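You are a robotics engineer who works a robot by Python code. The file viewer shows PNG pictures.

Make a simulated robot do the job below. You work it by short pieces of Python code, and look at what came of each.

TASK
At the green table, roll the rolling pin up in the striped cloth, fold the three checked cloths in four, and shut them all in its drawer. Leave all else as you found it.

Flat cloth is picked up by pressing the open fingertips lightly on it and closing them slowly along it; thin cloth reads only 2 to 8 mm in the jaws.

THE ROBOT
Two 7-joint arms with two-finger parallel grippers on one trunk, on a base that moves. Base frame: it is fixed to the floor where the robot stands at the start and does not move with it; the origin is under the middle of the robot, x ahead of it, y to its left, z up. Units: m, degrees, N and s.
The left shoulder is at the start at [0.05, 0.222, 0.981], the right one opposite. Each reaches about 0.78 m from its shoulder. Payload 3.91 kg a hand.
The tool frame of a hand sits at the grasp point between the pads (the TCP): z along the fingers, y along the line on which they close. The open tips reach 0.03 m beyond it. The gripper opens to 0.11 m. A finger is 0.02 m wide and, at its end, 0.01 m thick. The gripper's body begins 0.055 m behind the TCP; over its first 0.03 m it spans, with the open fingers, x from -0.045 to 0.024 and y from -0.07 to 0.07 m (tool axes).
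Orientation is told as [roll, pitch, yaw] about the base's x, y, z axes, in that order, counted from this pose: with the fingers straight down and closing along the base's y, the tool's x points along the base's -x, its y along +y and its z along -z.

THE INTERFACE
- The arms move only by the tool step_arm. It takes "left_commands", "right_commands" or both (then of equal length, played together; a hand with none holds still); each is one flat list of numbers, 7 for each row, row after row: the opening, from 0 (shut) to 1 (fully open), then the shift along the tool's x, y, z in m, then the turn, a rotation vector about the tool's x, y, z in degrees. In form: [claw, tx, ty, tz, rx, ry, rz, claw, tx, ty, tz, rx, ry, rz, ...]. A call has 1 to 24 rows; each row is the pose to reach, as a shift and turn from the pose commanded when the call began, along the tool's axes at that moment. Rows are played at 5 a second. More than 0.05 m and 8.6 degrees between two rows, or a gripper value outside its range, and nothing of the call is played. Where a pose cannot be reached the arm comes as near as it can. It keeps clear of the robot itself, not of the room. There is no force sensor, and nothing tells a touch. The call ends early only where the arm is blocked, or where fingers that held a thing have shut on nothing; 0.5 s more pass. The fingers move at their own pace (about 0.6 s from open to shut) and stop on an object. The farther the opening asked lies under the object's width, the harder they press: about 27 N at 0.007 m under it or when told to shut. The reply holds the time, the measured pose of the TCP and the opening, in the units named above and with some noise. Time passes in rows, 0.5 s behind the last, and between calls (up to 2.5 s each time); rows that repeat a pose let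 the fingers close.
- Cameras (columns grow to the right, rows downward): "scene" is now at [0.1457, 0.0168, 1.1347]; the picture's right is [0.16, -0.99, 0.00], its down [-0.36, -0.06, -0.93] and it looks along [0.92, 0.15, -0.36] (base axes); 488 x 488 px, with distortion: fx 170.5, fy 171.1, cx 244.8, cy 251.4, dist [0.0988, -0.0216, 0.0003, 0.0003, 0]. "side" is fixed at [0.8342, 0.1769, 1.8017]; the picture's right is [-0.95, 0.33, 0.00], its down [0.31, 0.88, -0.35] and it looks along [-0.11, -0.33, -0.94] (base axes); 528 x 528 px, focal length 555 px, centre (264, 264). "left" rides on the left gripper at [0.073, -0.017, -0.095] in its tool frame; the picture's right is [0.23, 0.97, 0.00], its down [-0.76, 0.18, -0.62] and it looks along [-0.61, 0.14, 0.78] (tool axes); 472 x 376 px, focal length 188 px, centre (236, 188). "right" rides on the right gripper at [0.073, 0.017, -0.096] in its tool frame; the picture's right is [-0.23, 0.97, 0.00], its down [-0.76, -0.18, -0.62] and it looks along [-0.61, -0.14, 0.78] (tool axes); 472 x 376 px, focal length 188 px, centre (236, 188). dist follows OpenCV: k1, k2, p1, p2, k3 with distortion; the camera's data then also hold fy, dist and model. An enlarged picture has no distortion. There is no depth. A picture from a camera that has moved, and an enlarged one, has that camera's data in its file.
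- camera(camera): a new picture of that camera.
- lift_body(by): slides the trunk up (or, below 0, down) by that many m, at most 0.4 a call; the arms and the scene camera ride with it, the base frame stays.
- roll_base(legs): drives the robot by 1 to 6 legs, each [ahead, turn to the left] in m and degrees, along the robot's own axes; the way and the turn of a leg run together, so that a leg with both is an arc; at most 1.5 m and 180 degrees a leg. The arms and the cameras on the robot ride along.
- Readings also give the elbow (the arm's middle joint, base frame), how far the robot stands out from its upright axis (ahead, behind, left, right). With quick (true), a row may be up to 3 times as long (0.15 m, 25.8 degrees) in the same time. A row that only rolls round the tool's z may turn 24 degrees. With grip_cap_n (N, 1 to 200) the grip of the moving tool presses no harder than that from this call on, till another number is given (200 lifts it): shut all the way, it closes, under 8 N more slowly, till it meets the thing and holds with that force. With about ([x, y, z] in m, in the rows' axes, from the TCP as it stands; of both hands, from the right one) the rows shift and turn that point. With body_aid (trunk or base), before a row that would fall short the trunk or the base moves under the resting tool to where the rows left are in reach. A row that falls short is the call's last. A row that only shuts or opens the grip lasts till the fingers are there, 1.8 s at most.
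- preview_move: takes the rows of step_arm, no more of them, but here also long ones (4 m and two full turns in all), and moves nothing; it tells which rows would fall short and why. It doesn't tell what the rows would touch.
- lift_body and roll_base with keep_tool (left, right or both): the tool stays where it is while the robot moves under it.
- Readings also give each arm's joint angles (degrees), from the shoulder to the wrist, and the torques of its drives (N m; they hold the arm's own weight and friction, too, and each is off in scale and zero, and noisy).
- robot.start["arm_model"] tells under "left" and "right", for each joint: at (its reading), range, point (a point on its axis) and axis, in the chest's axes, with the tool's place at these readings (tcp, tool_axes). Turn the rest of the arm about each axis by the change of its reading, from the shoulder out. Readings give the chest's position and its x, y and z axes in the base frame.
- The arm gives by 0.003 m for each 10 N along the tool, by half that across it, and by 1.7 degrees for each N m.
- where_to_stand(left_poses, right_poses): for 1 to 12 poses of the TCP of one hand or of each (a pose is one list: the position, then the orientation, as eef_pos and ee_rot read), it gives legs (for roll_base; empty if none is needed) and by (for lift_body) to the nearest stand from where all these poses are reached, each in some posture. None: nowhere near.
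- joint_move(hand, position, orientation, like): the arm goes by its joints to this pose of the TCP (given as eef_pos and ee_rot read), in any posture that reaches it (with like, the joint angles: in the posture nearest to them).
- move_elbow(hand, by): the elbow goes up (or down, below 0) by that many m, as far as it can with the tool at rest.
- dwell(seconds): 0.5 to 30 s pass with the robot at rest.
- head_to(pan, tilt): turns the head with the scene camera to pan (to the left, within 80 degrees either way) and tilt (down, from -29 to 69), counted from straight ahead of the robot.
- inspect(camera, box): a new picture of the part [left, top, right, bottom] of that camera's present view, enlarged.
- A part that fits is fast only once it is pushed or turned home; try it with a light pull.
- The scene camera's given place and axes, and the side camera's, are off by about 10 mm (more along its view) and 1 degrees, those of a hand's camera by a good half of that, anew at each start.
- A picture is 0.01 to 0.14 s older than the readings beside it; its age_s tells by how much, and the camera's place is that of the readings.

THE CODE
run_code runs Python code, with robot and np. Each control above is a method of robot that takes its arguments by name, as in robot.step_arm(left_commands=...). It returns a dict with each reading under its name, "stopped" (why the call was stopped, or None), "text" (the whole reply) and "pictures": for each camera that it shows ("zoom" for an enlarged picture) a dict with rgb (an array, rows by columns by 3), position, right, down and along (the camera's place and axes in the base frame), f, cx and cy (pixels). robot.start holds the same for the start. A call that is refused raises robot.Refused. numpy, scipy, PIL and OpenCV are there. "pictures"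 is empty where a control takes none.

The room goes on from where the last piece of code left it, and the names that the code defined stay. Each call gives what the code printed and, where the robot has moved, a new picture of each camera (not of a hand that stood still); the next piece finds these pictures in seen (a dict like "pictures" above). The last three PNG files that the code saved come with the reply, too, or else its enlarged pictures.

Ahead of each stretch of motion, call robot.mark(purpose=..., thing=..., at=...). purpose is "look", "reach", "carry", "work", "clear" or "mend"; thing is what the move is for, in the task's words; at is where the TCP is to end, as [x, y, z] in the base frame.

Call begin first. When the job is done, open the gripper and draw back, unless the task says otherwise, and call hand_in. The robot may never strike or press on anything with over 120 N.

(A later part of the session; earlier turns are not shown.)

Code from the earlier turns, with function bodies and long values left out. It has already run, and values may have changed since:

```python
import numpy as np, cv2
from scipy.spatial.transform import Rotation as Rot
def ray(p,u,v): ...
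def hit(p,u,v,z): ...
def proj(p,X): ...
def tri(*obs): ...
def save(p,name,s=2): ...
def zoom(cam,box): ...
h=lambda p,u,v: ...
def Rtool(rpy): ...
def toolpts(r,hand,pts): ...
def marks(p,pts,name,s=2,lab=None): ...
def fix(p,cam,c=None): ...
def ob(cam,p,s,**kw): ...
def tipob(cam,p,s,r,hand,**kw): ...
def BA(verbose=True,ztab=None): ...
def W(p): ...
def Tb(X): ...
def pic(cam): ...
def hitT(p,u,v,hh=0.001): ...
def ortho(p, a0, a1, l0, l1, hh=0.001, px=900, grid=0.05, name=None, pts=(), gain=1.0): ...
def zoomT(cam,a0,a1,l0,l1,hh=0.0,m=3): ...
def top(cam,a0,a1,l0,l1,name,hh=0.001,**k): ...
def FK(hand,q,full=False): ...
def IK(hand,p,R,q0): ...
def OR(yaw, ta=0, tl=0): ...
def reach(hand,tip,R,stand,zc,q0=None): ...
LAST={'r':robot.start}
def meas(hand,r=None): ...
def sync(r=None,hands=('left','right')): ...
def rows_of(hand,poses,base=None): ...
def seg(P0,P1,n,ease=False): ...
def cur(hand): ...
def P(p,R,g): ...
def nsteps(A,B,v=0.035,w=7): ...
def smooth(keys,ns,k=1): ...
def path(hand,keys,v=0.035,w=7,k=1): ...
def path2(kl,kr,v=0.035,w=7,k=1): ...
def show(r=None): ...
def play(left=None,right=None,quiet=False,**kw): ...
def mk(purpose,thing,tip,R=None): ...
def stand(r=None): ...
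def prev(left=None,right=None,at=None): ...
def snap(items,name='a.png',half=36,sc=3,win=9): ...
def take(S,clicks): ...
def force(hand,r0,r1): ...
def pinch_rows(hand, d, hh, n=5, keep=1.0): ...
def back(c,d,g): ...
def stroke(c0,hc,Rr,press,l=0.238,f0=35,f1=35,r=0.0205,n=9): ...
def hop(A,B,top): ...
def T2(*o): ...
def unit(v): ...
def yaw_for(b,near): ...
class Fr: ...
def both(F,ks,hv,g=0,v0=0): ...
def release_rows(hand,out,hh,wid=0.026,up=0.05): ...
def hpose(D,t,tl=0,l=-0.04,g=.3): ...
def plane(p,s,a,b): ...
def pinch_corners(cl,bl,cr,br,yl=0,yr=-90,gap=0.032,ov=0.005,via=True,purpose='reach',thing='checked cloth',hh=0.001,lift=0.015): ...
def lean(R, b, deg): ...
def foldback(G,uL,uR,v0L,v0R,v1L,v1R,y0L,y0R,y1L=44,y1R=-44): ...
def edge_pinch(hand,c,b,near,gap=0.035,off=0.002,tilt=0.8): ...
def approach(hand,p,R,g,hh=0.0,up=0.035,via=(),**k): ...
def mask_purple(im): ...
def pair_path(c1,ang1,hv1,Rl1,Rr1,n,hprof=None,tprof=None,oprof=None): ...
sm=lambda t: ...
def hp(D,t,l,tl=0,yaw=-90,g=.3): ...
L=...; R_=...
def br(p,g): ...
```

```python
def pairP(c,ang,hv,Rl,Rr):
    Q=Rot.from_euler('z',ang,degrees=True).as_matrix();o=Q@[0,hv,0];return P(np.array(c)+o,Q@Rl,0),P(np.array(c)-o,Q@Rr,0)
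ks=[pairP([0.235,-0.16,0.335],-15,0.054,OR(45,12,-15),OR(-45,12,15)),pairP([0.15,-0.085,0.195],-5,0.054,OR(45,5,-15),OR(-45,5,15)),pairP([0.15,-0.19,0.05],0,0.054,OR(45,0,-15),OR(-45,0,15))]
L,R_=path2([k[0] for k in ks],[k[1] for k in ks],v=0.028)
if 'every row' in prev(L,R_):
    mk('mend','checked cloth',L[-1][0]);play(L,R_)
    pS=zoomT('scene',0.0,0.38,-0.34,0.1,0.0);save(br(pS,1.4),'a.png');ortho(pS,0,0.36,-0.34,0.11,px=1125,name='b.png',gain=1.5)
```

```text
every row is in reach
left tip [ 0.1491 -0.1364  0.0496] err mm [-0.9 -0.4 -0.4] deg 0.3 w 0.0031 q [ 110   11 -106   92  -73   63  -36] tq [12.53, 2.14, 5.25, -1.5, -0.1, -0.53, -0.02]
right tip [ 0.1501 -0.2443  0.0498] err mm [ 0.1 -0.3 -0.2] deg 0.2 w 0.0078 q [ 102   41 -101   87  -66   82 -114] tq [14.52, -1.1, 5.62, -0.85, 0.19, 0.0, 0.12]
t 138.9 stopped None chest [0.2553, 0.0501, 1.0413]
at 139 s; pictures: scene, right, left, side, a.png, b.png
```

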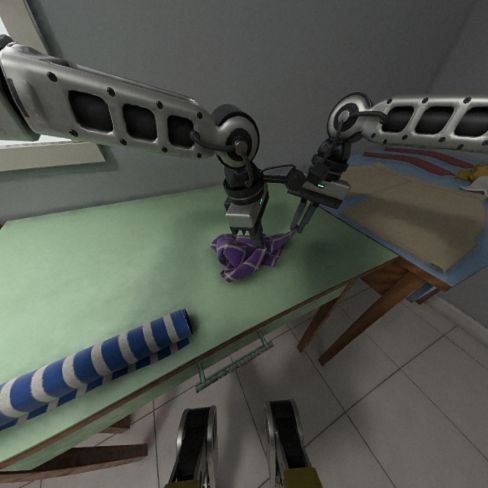

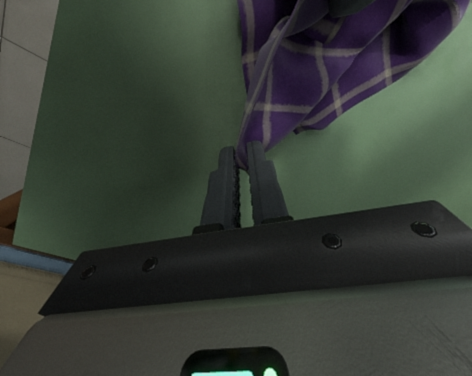

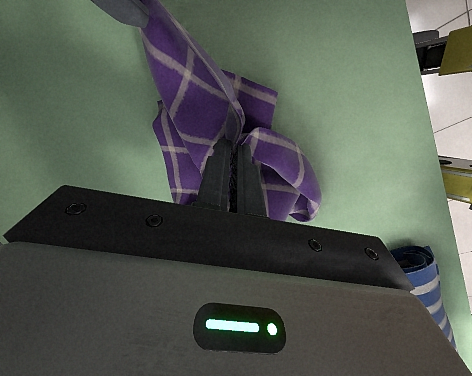

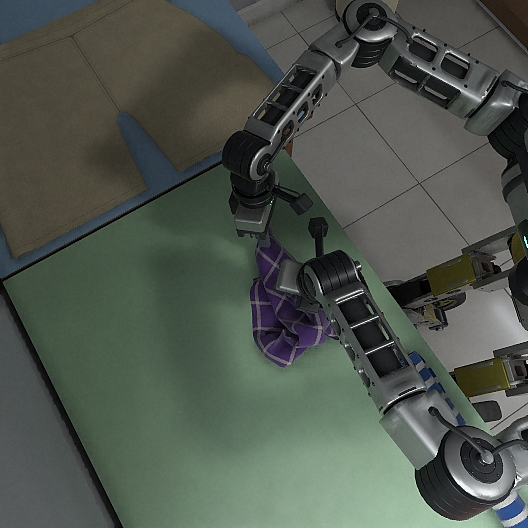

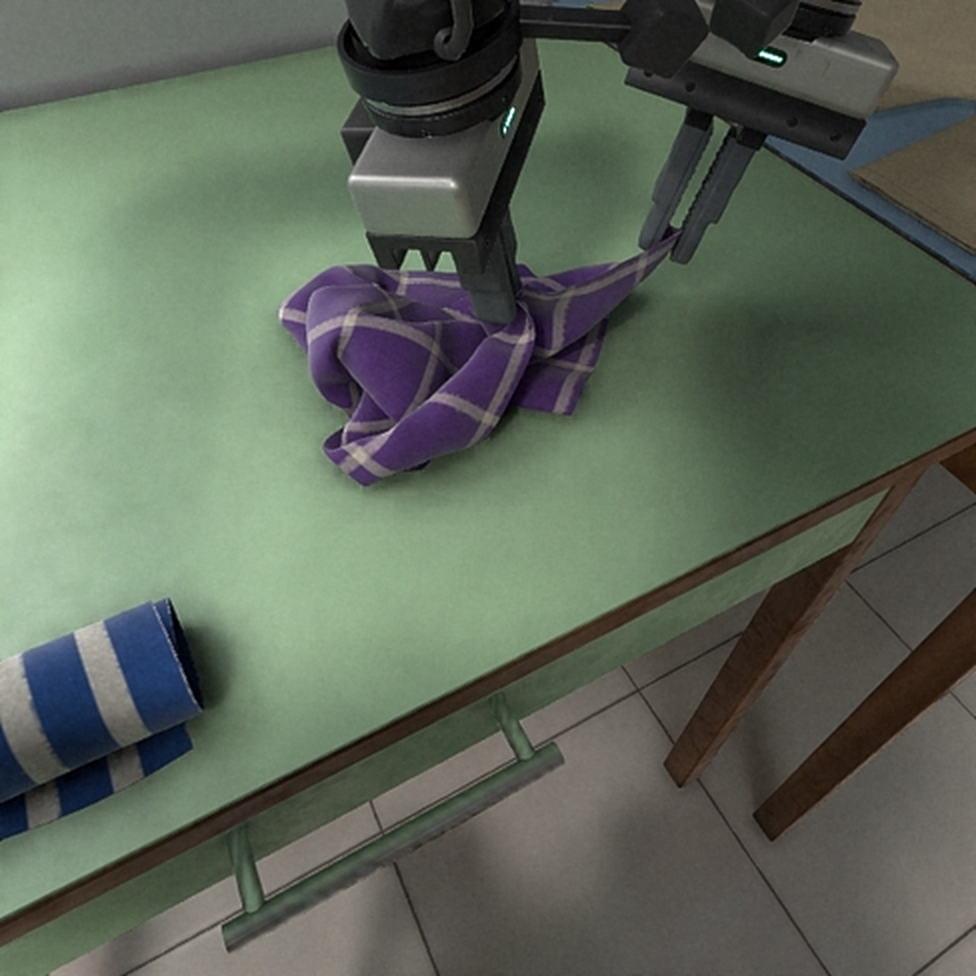

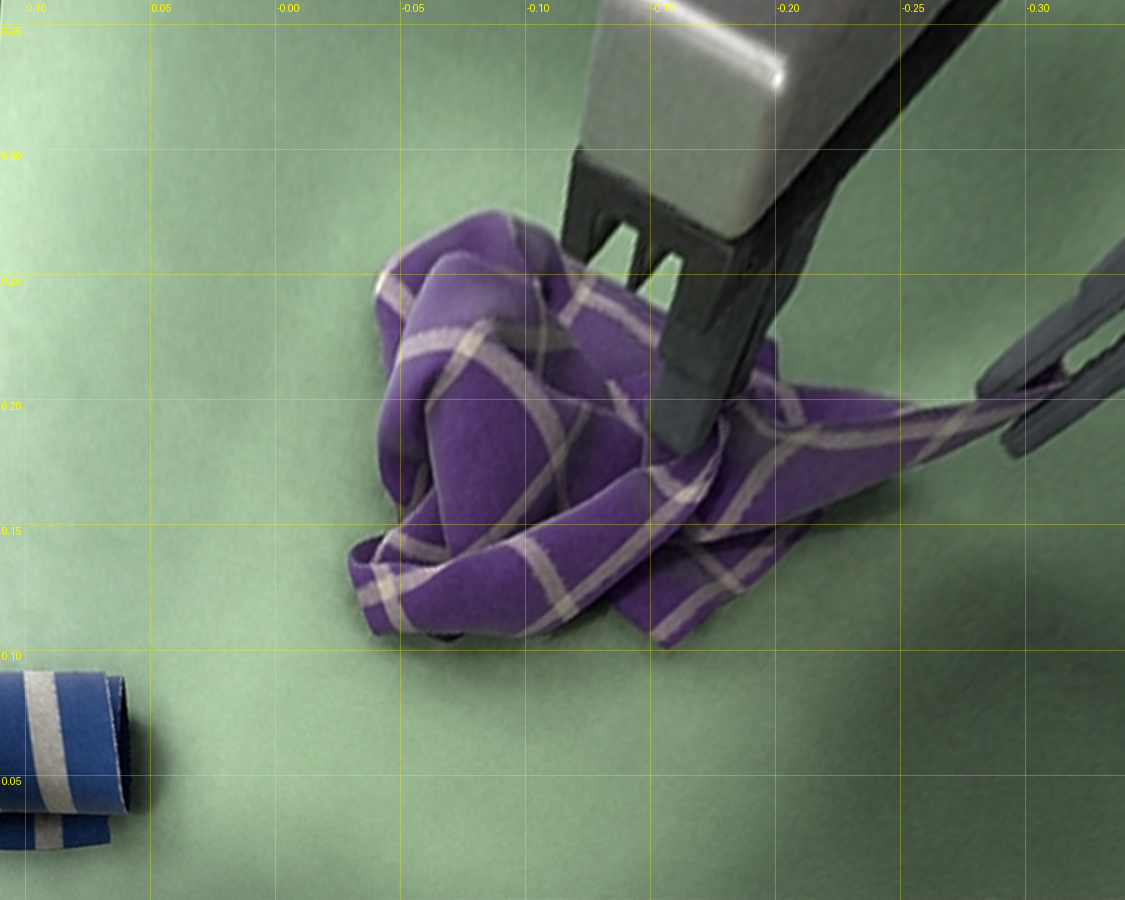

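```python
p0,R0,_=cur('left')
L=[P(p0,R0,.2)]+smooth([P(p0,R0,.2),P(p0+[0,0.03,0.04],R0,.3),P([0.125,-0.0,0.085],OR(10),.35)],[2,6])
if 'every row' in prev(L):
    mk('mend','checked cloth',L[-1][0]);play(L)
    pS=br(zoomT('scene',0.08,0.17,-0.12,-0.01,0.01),1.5);save(pS,'a.png')
    pL=br(pic('left'),1.3);save(pL,'b.png');pD=br(zoomT('side',0.08,0.17,-0.12,-0.01,0.01),1.5);save(pD,'c.png')
```

```text
every row is in reach
left tip [0.1248 0.0004 0.085 ] err mm [-0.2  0.4  0. ] deg 0.1 w 0.0388 q [ 117   26 -103  111  -68   81  -67] tq [10.52, -0.57, 4.74, -1.93, 0.08, 0.03, -0.05]
right tip [ 0.1501 -0.2444  0.05  ] err mm [ 0.1 -0.4  0. ] deg 0.2 w 0.0078 q [ 103   41 -101   87  -66   82 -114] tq [14.17, -1.12, 5.68, -0.95, 0.28, -0.08, 0.05]
t 141.5 stopped None chest [0.2554, 0.0499, 1.0402]
at 141 s; pictures: scene, left, side, a.png, b.png, c.png
```

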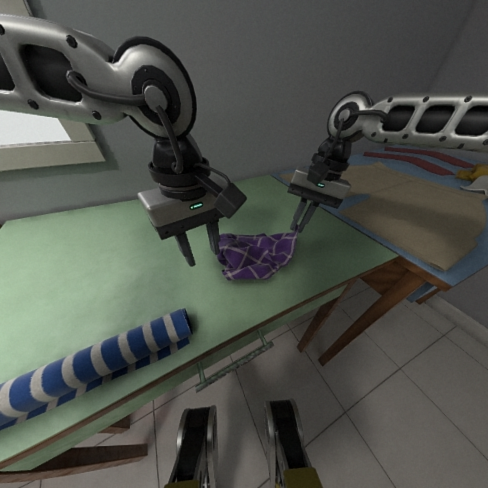

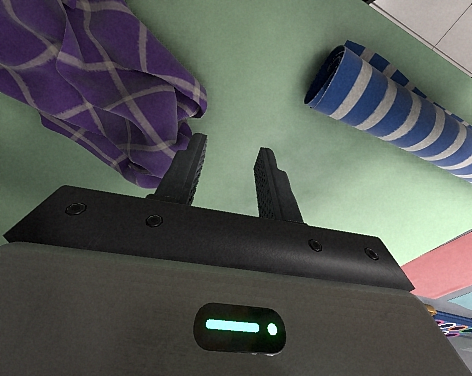

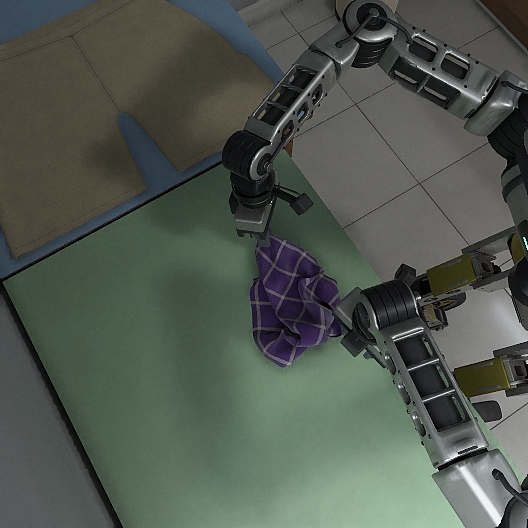

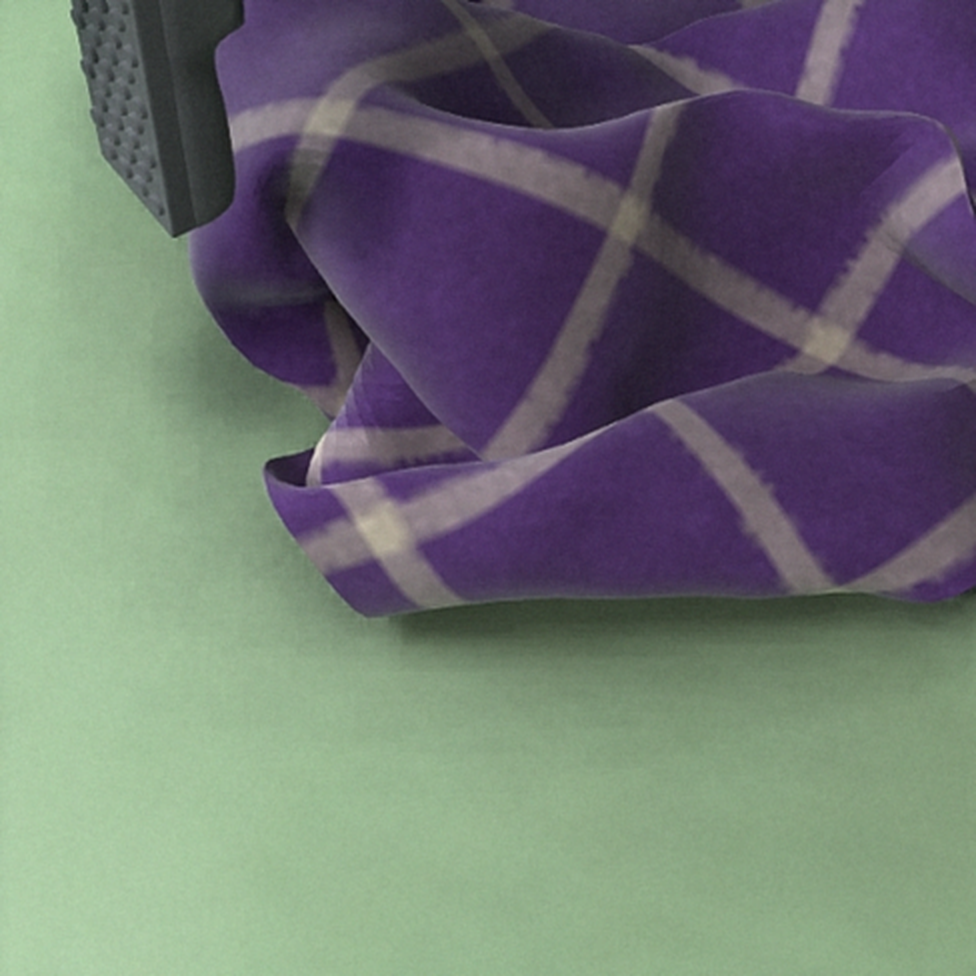

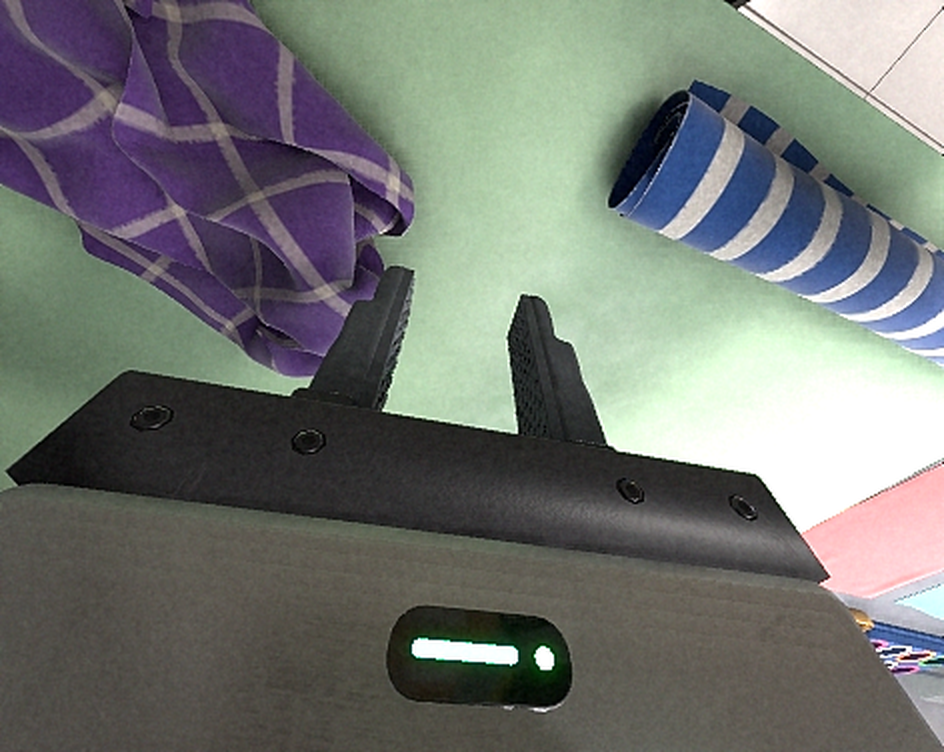

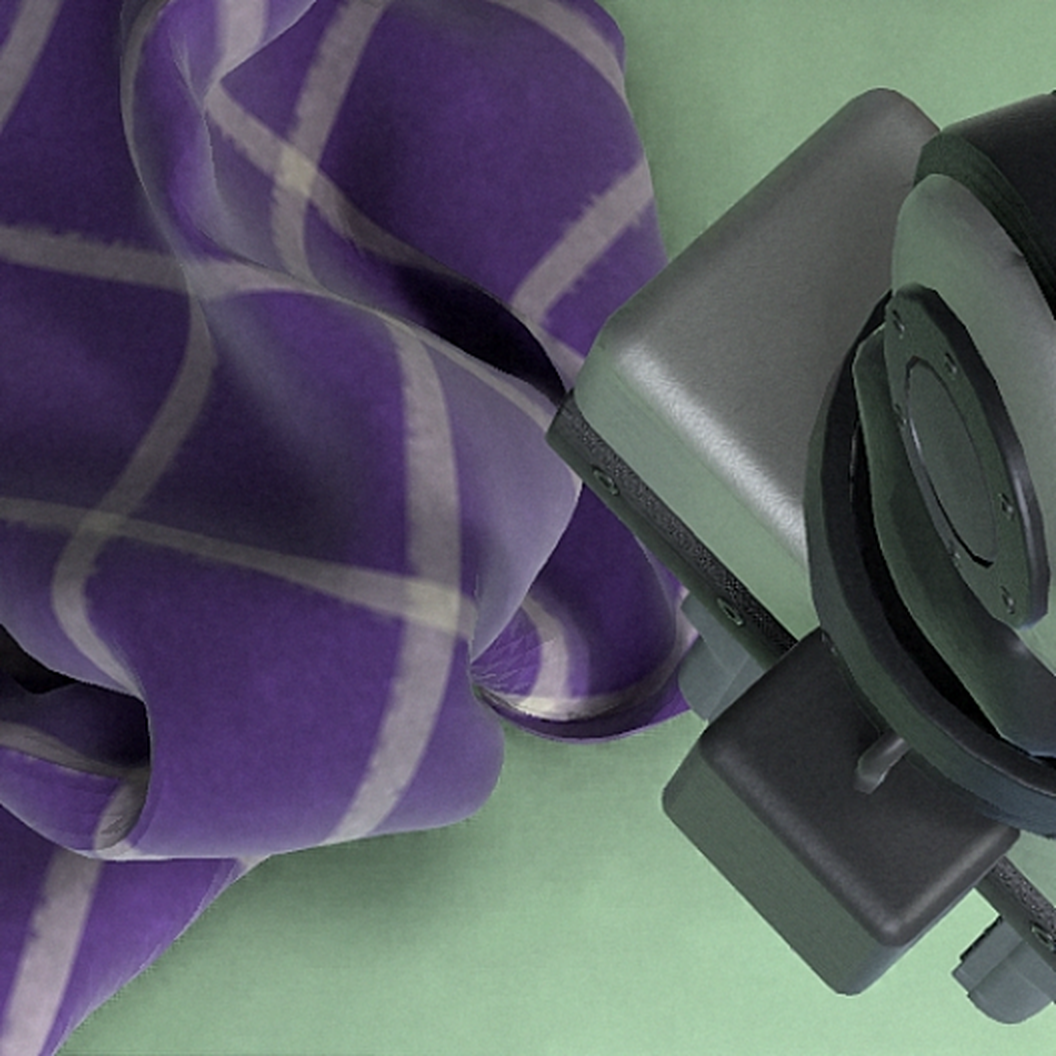

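```python
R_=path('right',[P([0.17,-0.2,0.2],OR(-60,10,15),0),P([0.18,-0.17,0.375],OR(-67,22,15),0)],v=0.03,k=2)
if 'every row' in prev(right=R_):
    mk('mend','checked cloth',R_[-1][0]);play(right=R_)
```

```text
every row is in reach
left tip [ 0.125  -0.0004  0.0852] err mm [ 0.  -0.4  0.2] deg 0.2 w 0.0388 q [ 117   26 -103  111  -68   81  -67] tq [10.76, 0.86, 5.05, -1.77, 0.01, -0.09, -0.11]
right tip [ 0.1799 -0.1698  0.3749] err mm [-0.1  0.2 -0.1] deg 0.3 w 0.0078 q [132  25 -90  65 -56  96 -86] tq [13.04, -0.53, 4.49, -2.22, 0.19, -0.57, 0.09]
t 144.4 stopped None chest [0.2556, 0.0498, 1.0412]
at 144 s; pictures: scene, right, side
```

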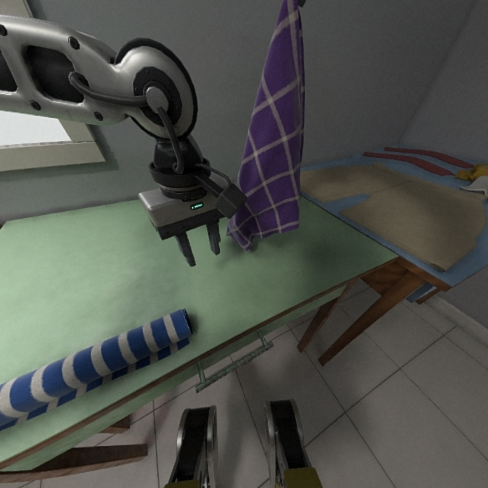

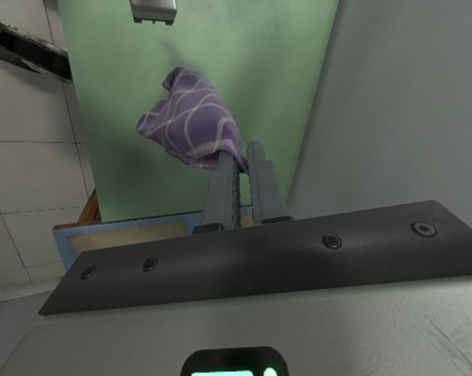

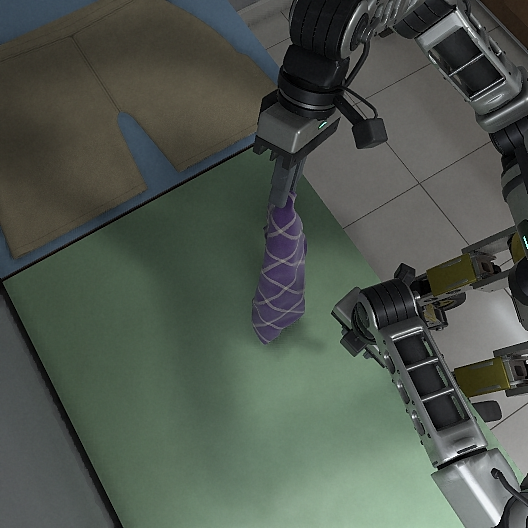

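```python
pS=br(fix(zoom('scene',[150,0,430,280]),'scene'),1.5);save(pS,'a.png')
pD=br(fix(zoom('side',[220,170,380,330]),'side'),1.5);save(pD,'c.png');pL=br(pic('left'),1.3);save(pL,'b.png')
```

```text
at 147 s; pictures: a.png, c.png, b.png
```

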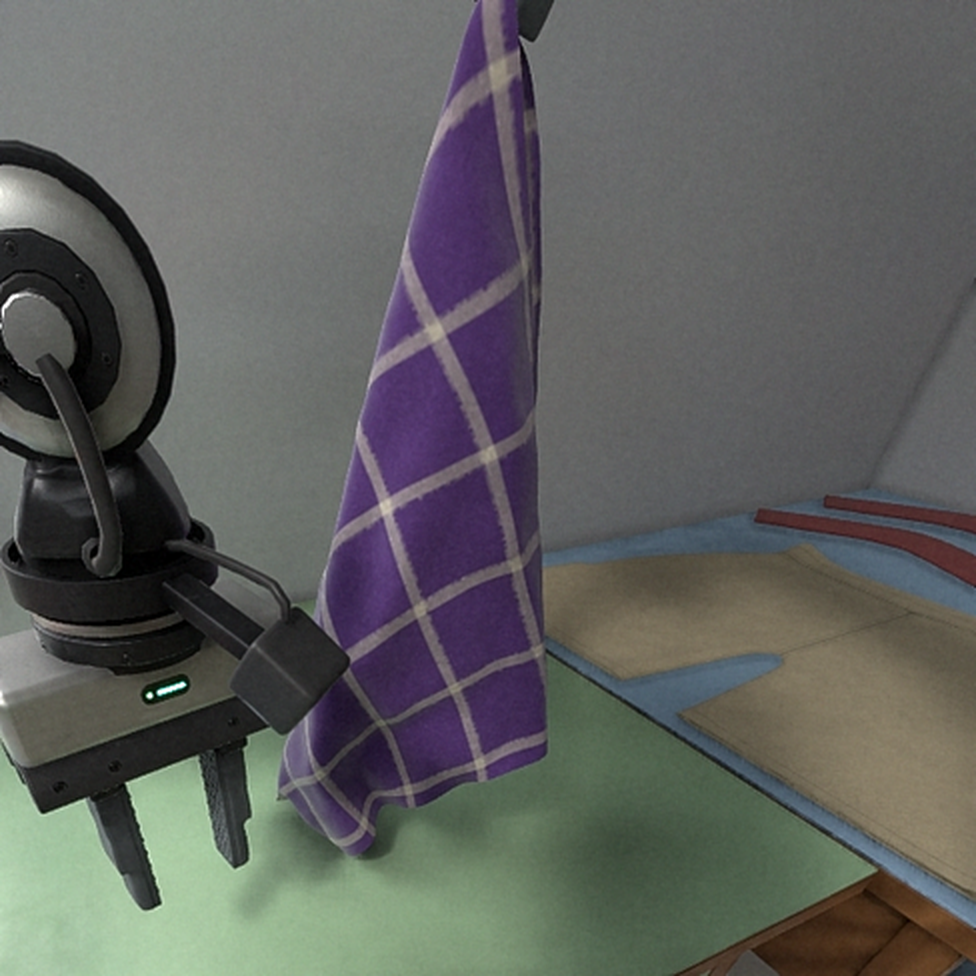

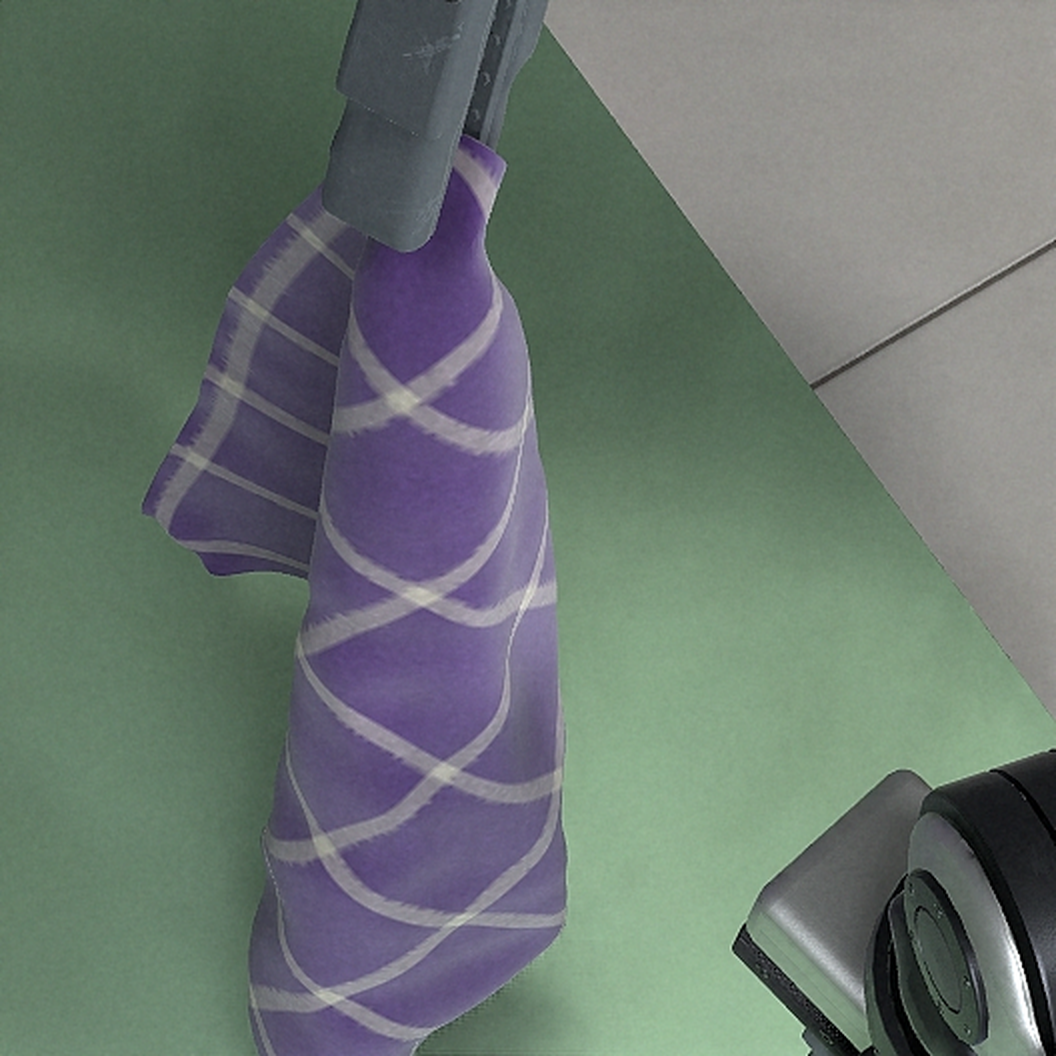

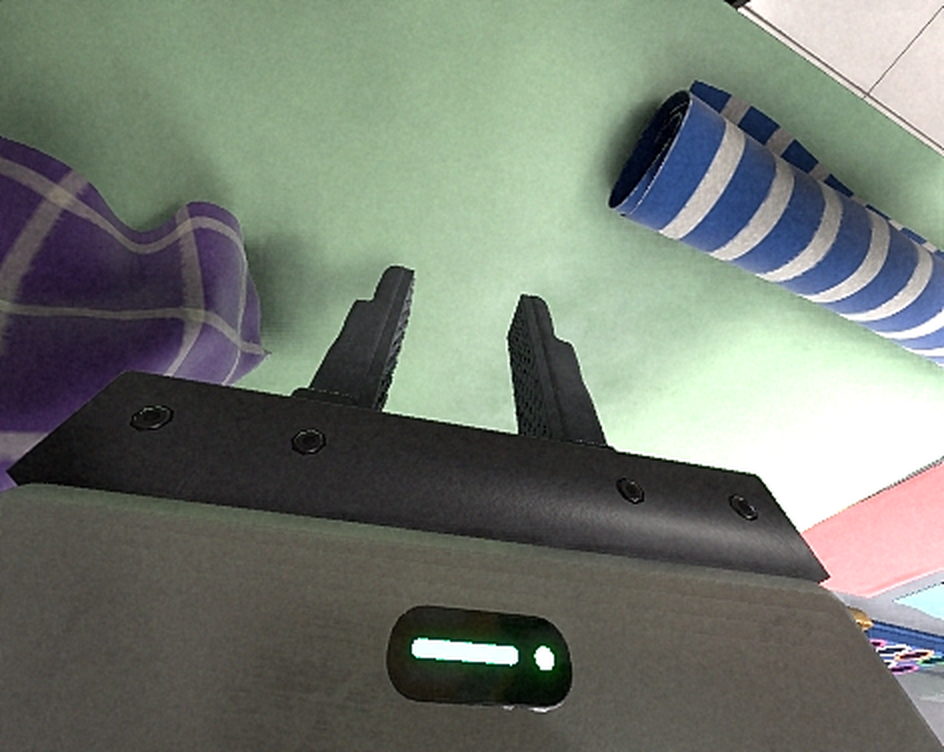

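```python
pR=br(fix(zoom('right',[120,50,320,210]),'right'),1.5);save(pR,'a.png')
```

```text
at 147 s; pictures: a.png
```

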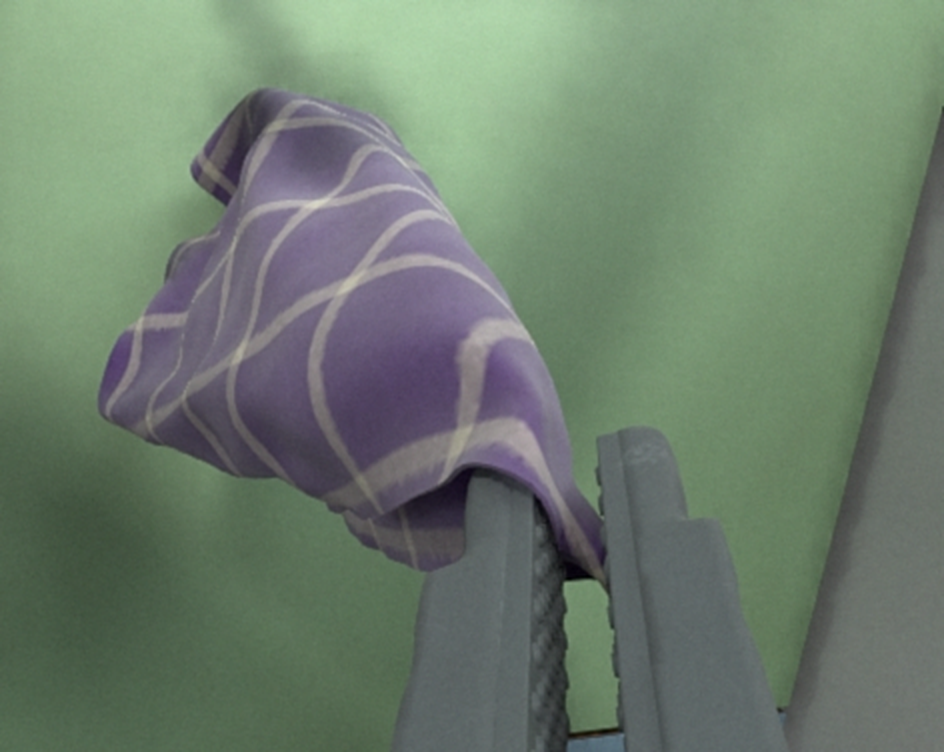

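```python
A=cur('right')[0]+[0,0,0.012]
for hh in (0.07,0.08,0.09,0.1):
    X=hitT(pD,145/2,510/2,hh);print(X,np.linalg.norm(X-A),np.degrees(np.arctan2(X[1]-A[1],X[0]-A[0])), hitT(pD,305/2,572/2,hh-0.02))
p0,R0,_=cur('right')
for y,tu,tv in[(30,15,10),(-230,20,10),(-260,20,10)]:
    ps=[P(p0+[0,0,0.0],OR(-67+(y+67)*i/6,22+(tu-22)*i/6,15+(tv-15)*i/6),0) for i in range(1,7)];print(y);prev(right=ps)
```

```text
[ 0.1974 -0.249   0.07  ] 0.3271569332367245 -77.61139330550654 [ 0.1662 -0.2176  0.05  ]
[ 0.1992 -0.2455  0.08  ] 0.31672158114278826 -75.7594736823443 [ 0.1682 -0.2145  0.06  ]
[ 0.201  -0.2419  0.09  ] 0.3063083984542004 -73.76051143044577 [ 0.1703 -0.2114  0.07  ]
[ 0.2028 -0.2384  0.1   ] 0.29591972555209417 -71.60175840453051 [ 0.1724 -0.2083  0.08  ]
30
right hand would fall short: row 6 (row 6: joint 6, 7 at its end (1 is at the shoulder); short by 0.001 m and 8.0 degrees; another posture of the arm reaches the last pose; with body_aid the robot looks for a place from which the rows are in reach)
-230
every row is in reach
-260
right hand would fall short: row 6 (row 6: joint 6, 7 at its end (1 is at the shoulder); short by 0.001 m and 75.0 degrees; another posture of the arm reaches the last pose; with body_aid the robot looks for a place from which the rows are in reach)
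at 147 s; pictures: scene, side
```

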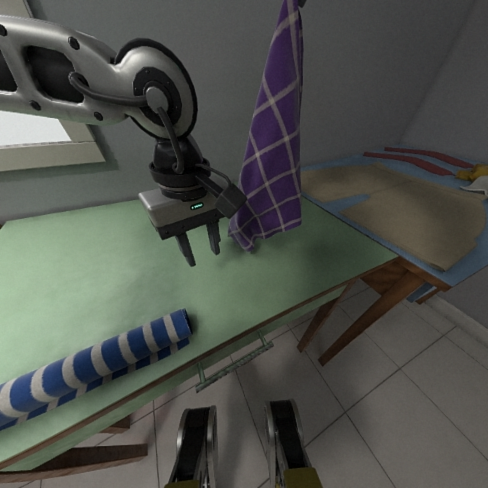

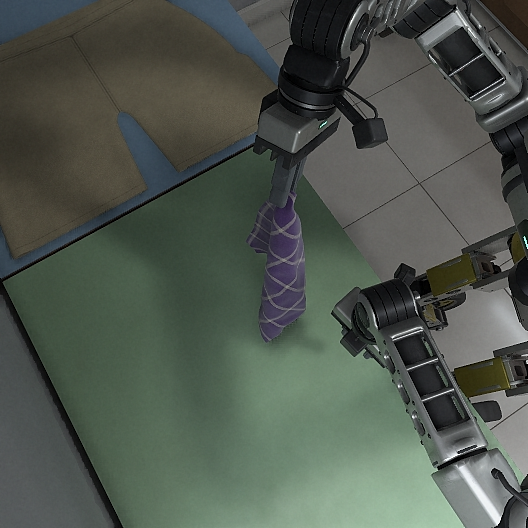

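```python
n=22
R_=[P(p0+np.array([0.0,-0.02,0.035])*min(1,i/6),OR(-67-158*i/n,22+6*min(1,i/6),15),0) for i in range(1,n+1)]
if 'every row' in prev(right=R_):
    mk('mend','checked cloth',R_[-1][0]);play(right=R_)
```

```text
every row is in reach
left tip [ 0.1251 -0.0002  0.0852] err mm [ 0.1 -0.2  0.2] deg 0.2 w 0.0388 q [ 117   26 -103  111  -68   81  -67] tq [10.37, 0.04, 4.78, -1.8, 0.03, -0.1, -0.07]
right tip [ 0.1799 -0.1902  0.4096] err mm [-0.1 -0.2 -0.4] deg 0.2 w 0.002 q [ 146   25 -111   62  -40   87   62] tq [11.45, -1.37, 3.68, -3.94, 0.12, -0.46, 0.04]
t 151.9 stopped None chest [0.2554, 0.0499, 1.041]
at 152 s; pictures: scene, right, side
```

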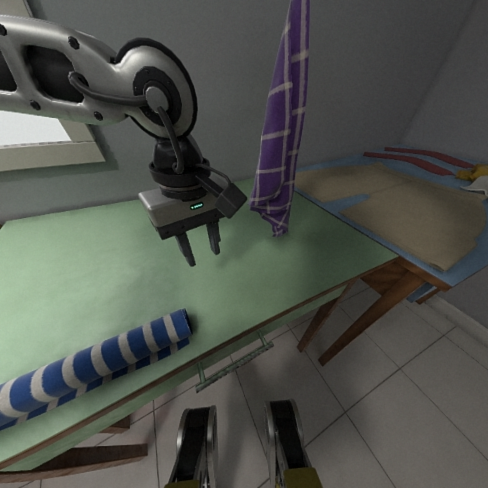

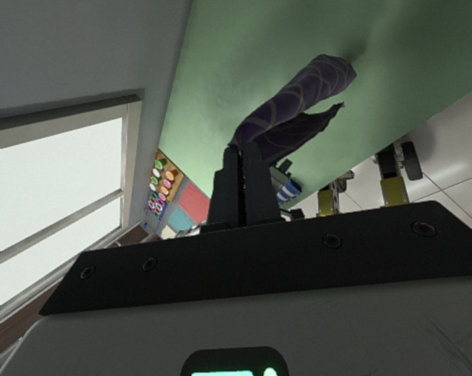

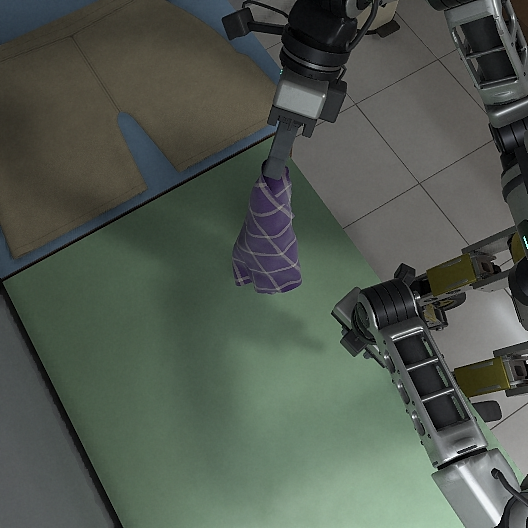

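```python
pS=br(fix(zoom('scene',[170,60,410,300]),'scene'),1.5);save(pS,'a.png')
pD=br(fix(zoom('side',[210,170,390,350]),'side'),1.5);save(pD,'c.png');pL=br(pic('left'),1.3);pR=br(pic('right'),1.5);save(np.hstack([pL['rgb'],pR['rgb']]),'b.png',1)
```

```text
at 155 s; pictures: a.png, c.png, b.png
```

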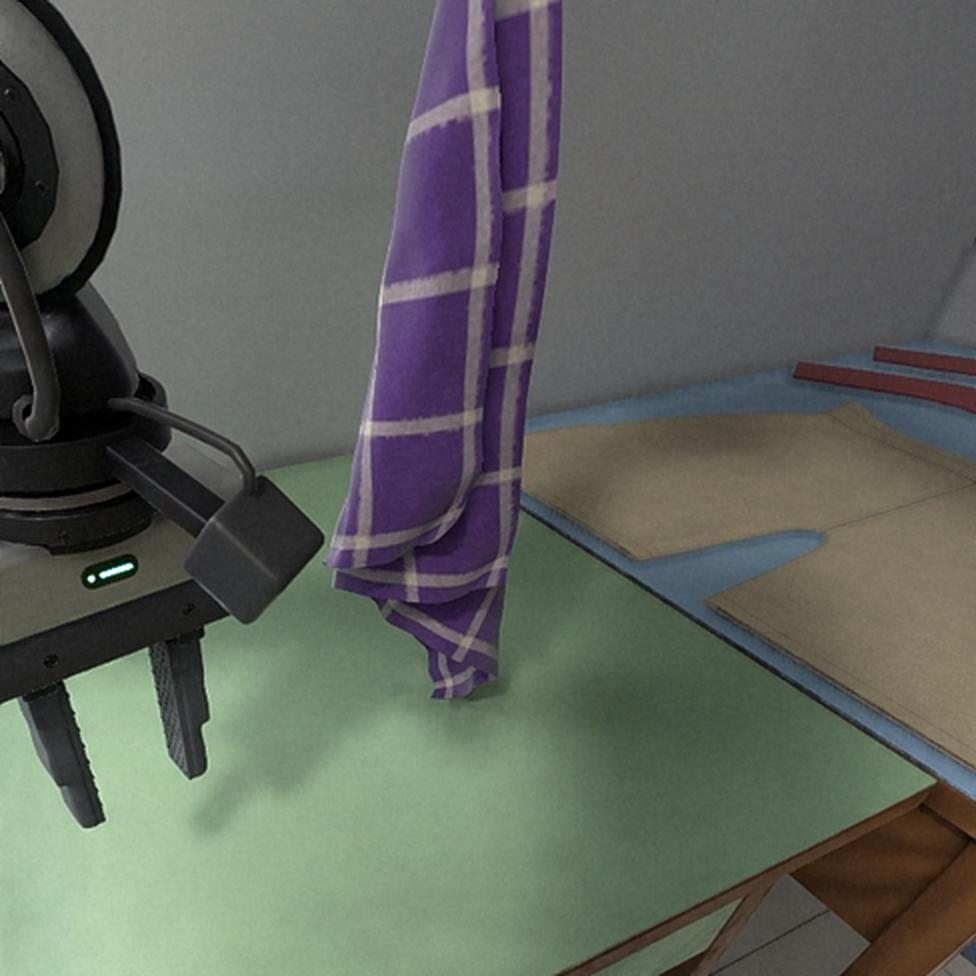

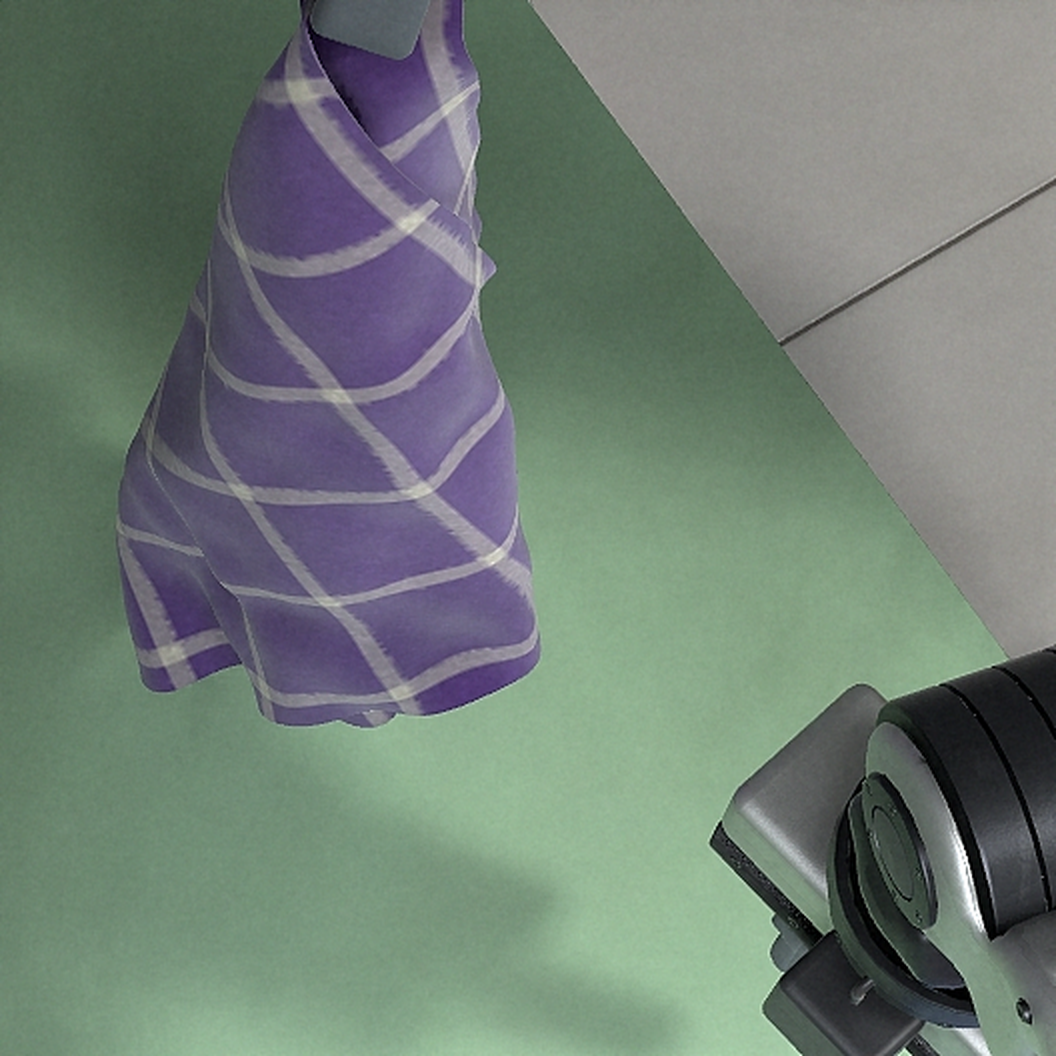

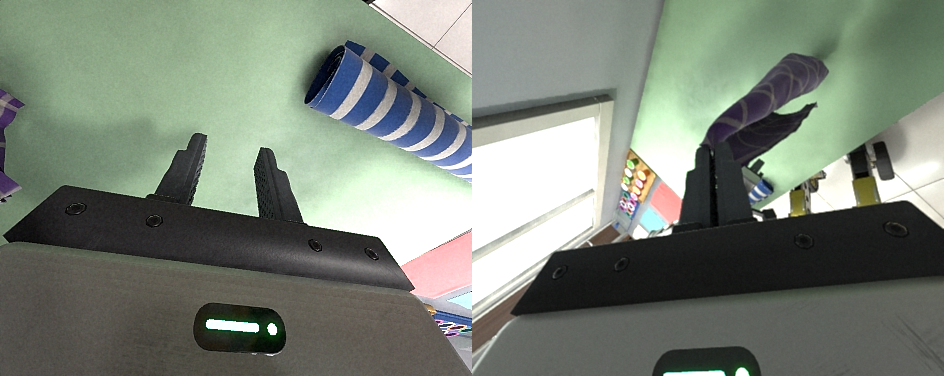

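```python
pS=br(fix(zoom('scene',[235,160,315,240]),'scene'),1.7);save(pS,'a.png')
pR=br(fix(zoom('right',[255,40,375,160]),'right'),2.6);save(pR,'b.png')
```

```text
at 158 s; pictures: a.png, b.png
```

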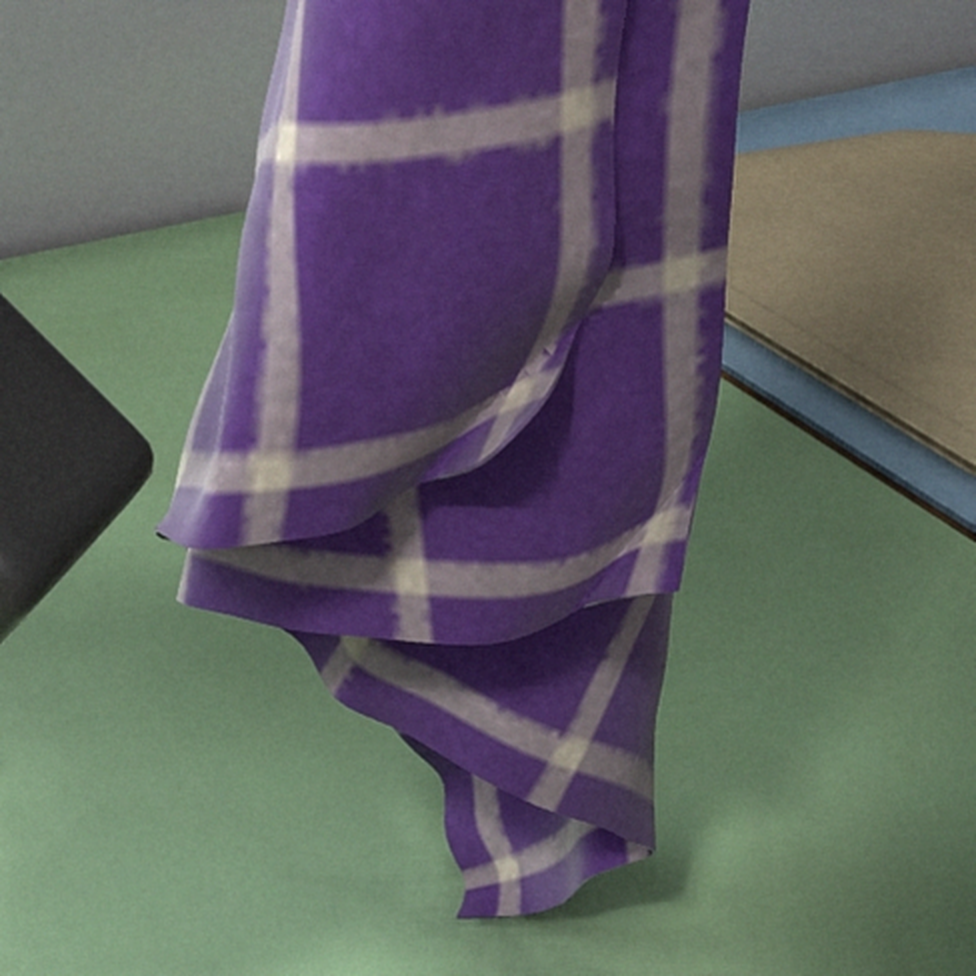

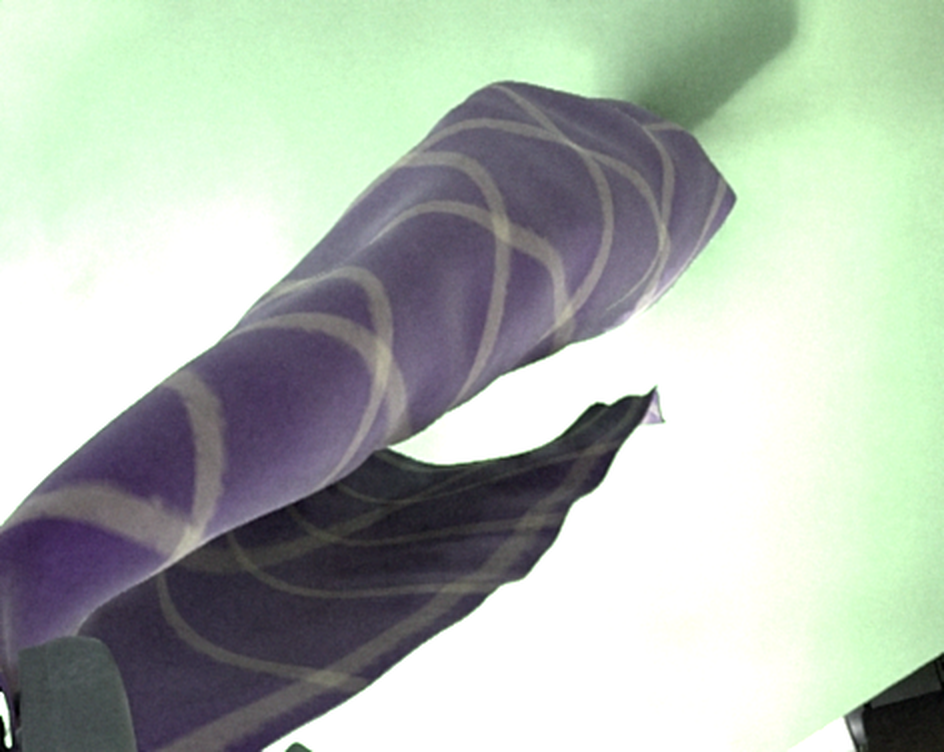

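```python
print(T2((pS,2,520,420),(pR,2,657,400)))
p0,R0,_=cur('right');n=13
R_=[P(p0,OR(-225-95*i/n,28,15),0) for i in range(1,n+1)]
if 'every row' in prev(right=R_):
    mk('mend','checked cloth',R_[-1][0]);play(right=R_)
```

```text
(array([ 0.1535, -0.194 ,  0.1498]), [0.015, 0.015])
every row is in reach
left tip [ 0.1251 -0.0003  0.0853] err mm [ 0.1 -0.3  0.3] deg 0.1 w 0.0388 q [ 117   26 -103  111  -68   81  -67] tq [10.44, 0.18, 4.83, -1.72, 0.0, -0.09, -0.09]
right tip [ 0.1798 -0.1903  0.4096] err mm [-0.2 -0.3 -0.4] deg 0.3 w 0.002 q [ 151   23 -122   62  -32   83  153] tq [10.86, -0.93, 3.35, -3.87, 0.17, -0.6, 0.03]
t 164.2 stopped None chest [0.2555, 0.0499, 1.0411]
at 164 s; pictures: scene, right, side
```

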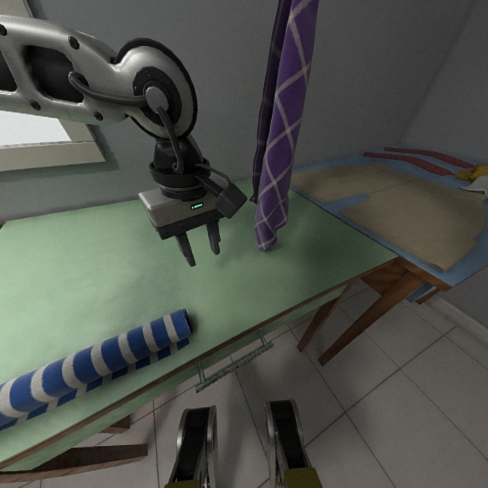

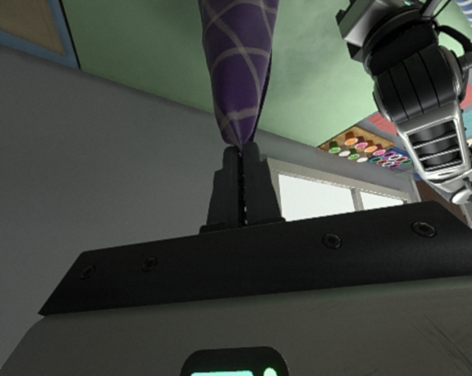

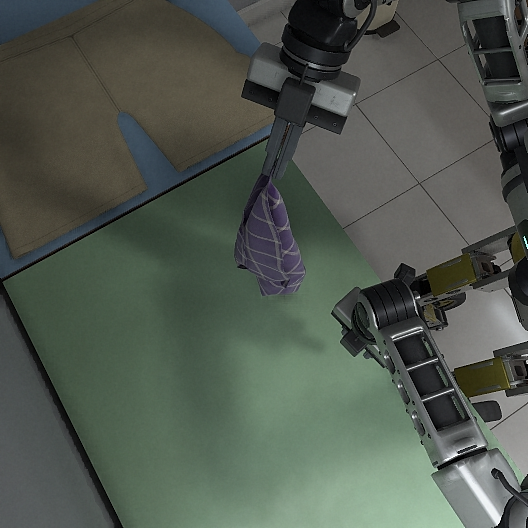

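```python
pS=br(fix(zoom('scene',[200,110,360,270]),'scene'),1.6);save(pS,'a.png')
pD=br(fix(zoom('side',[210,170,390,350]),'side'),1.5);save(pD,'c.png');pL=br(pic('left'),1.3);pR=br(pic('right'),1.5);save(np.hstack([pL['rgb'],pR['rgb']]),'b.png',1)
```

```text
at 165 s; pictures: a.png, c.png, b.png
```

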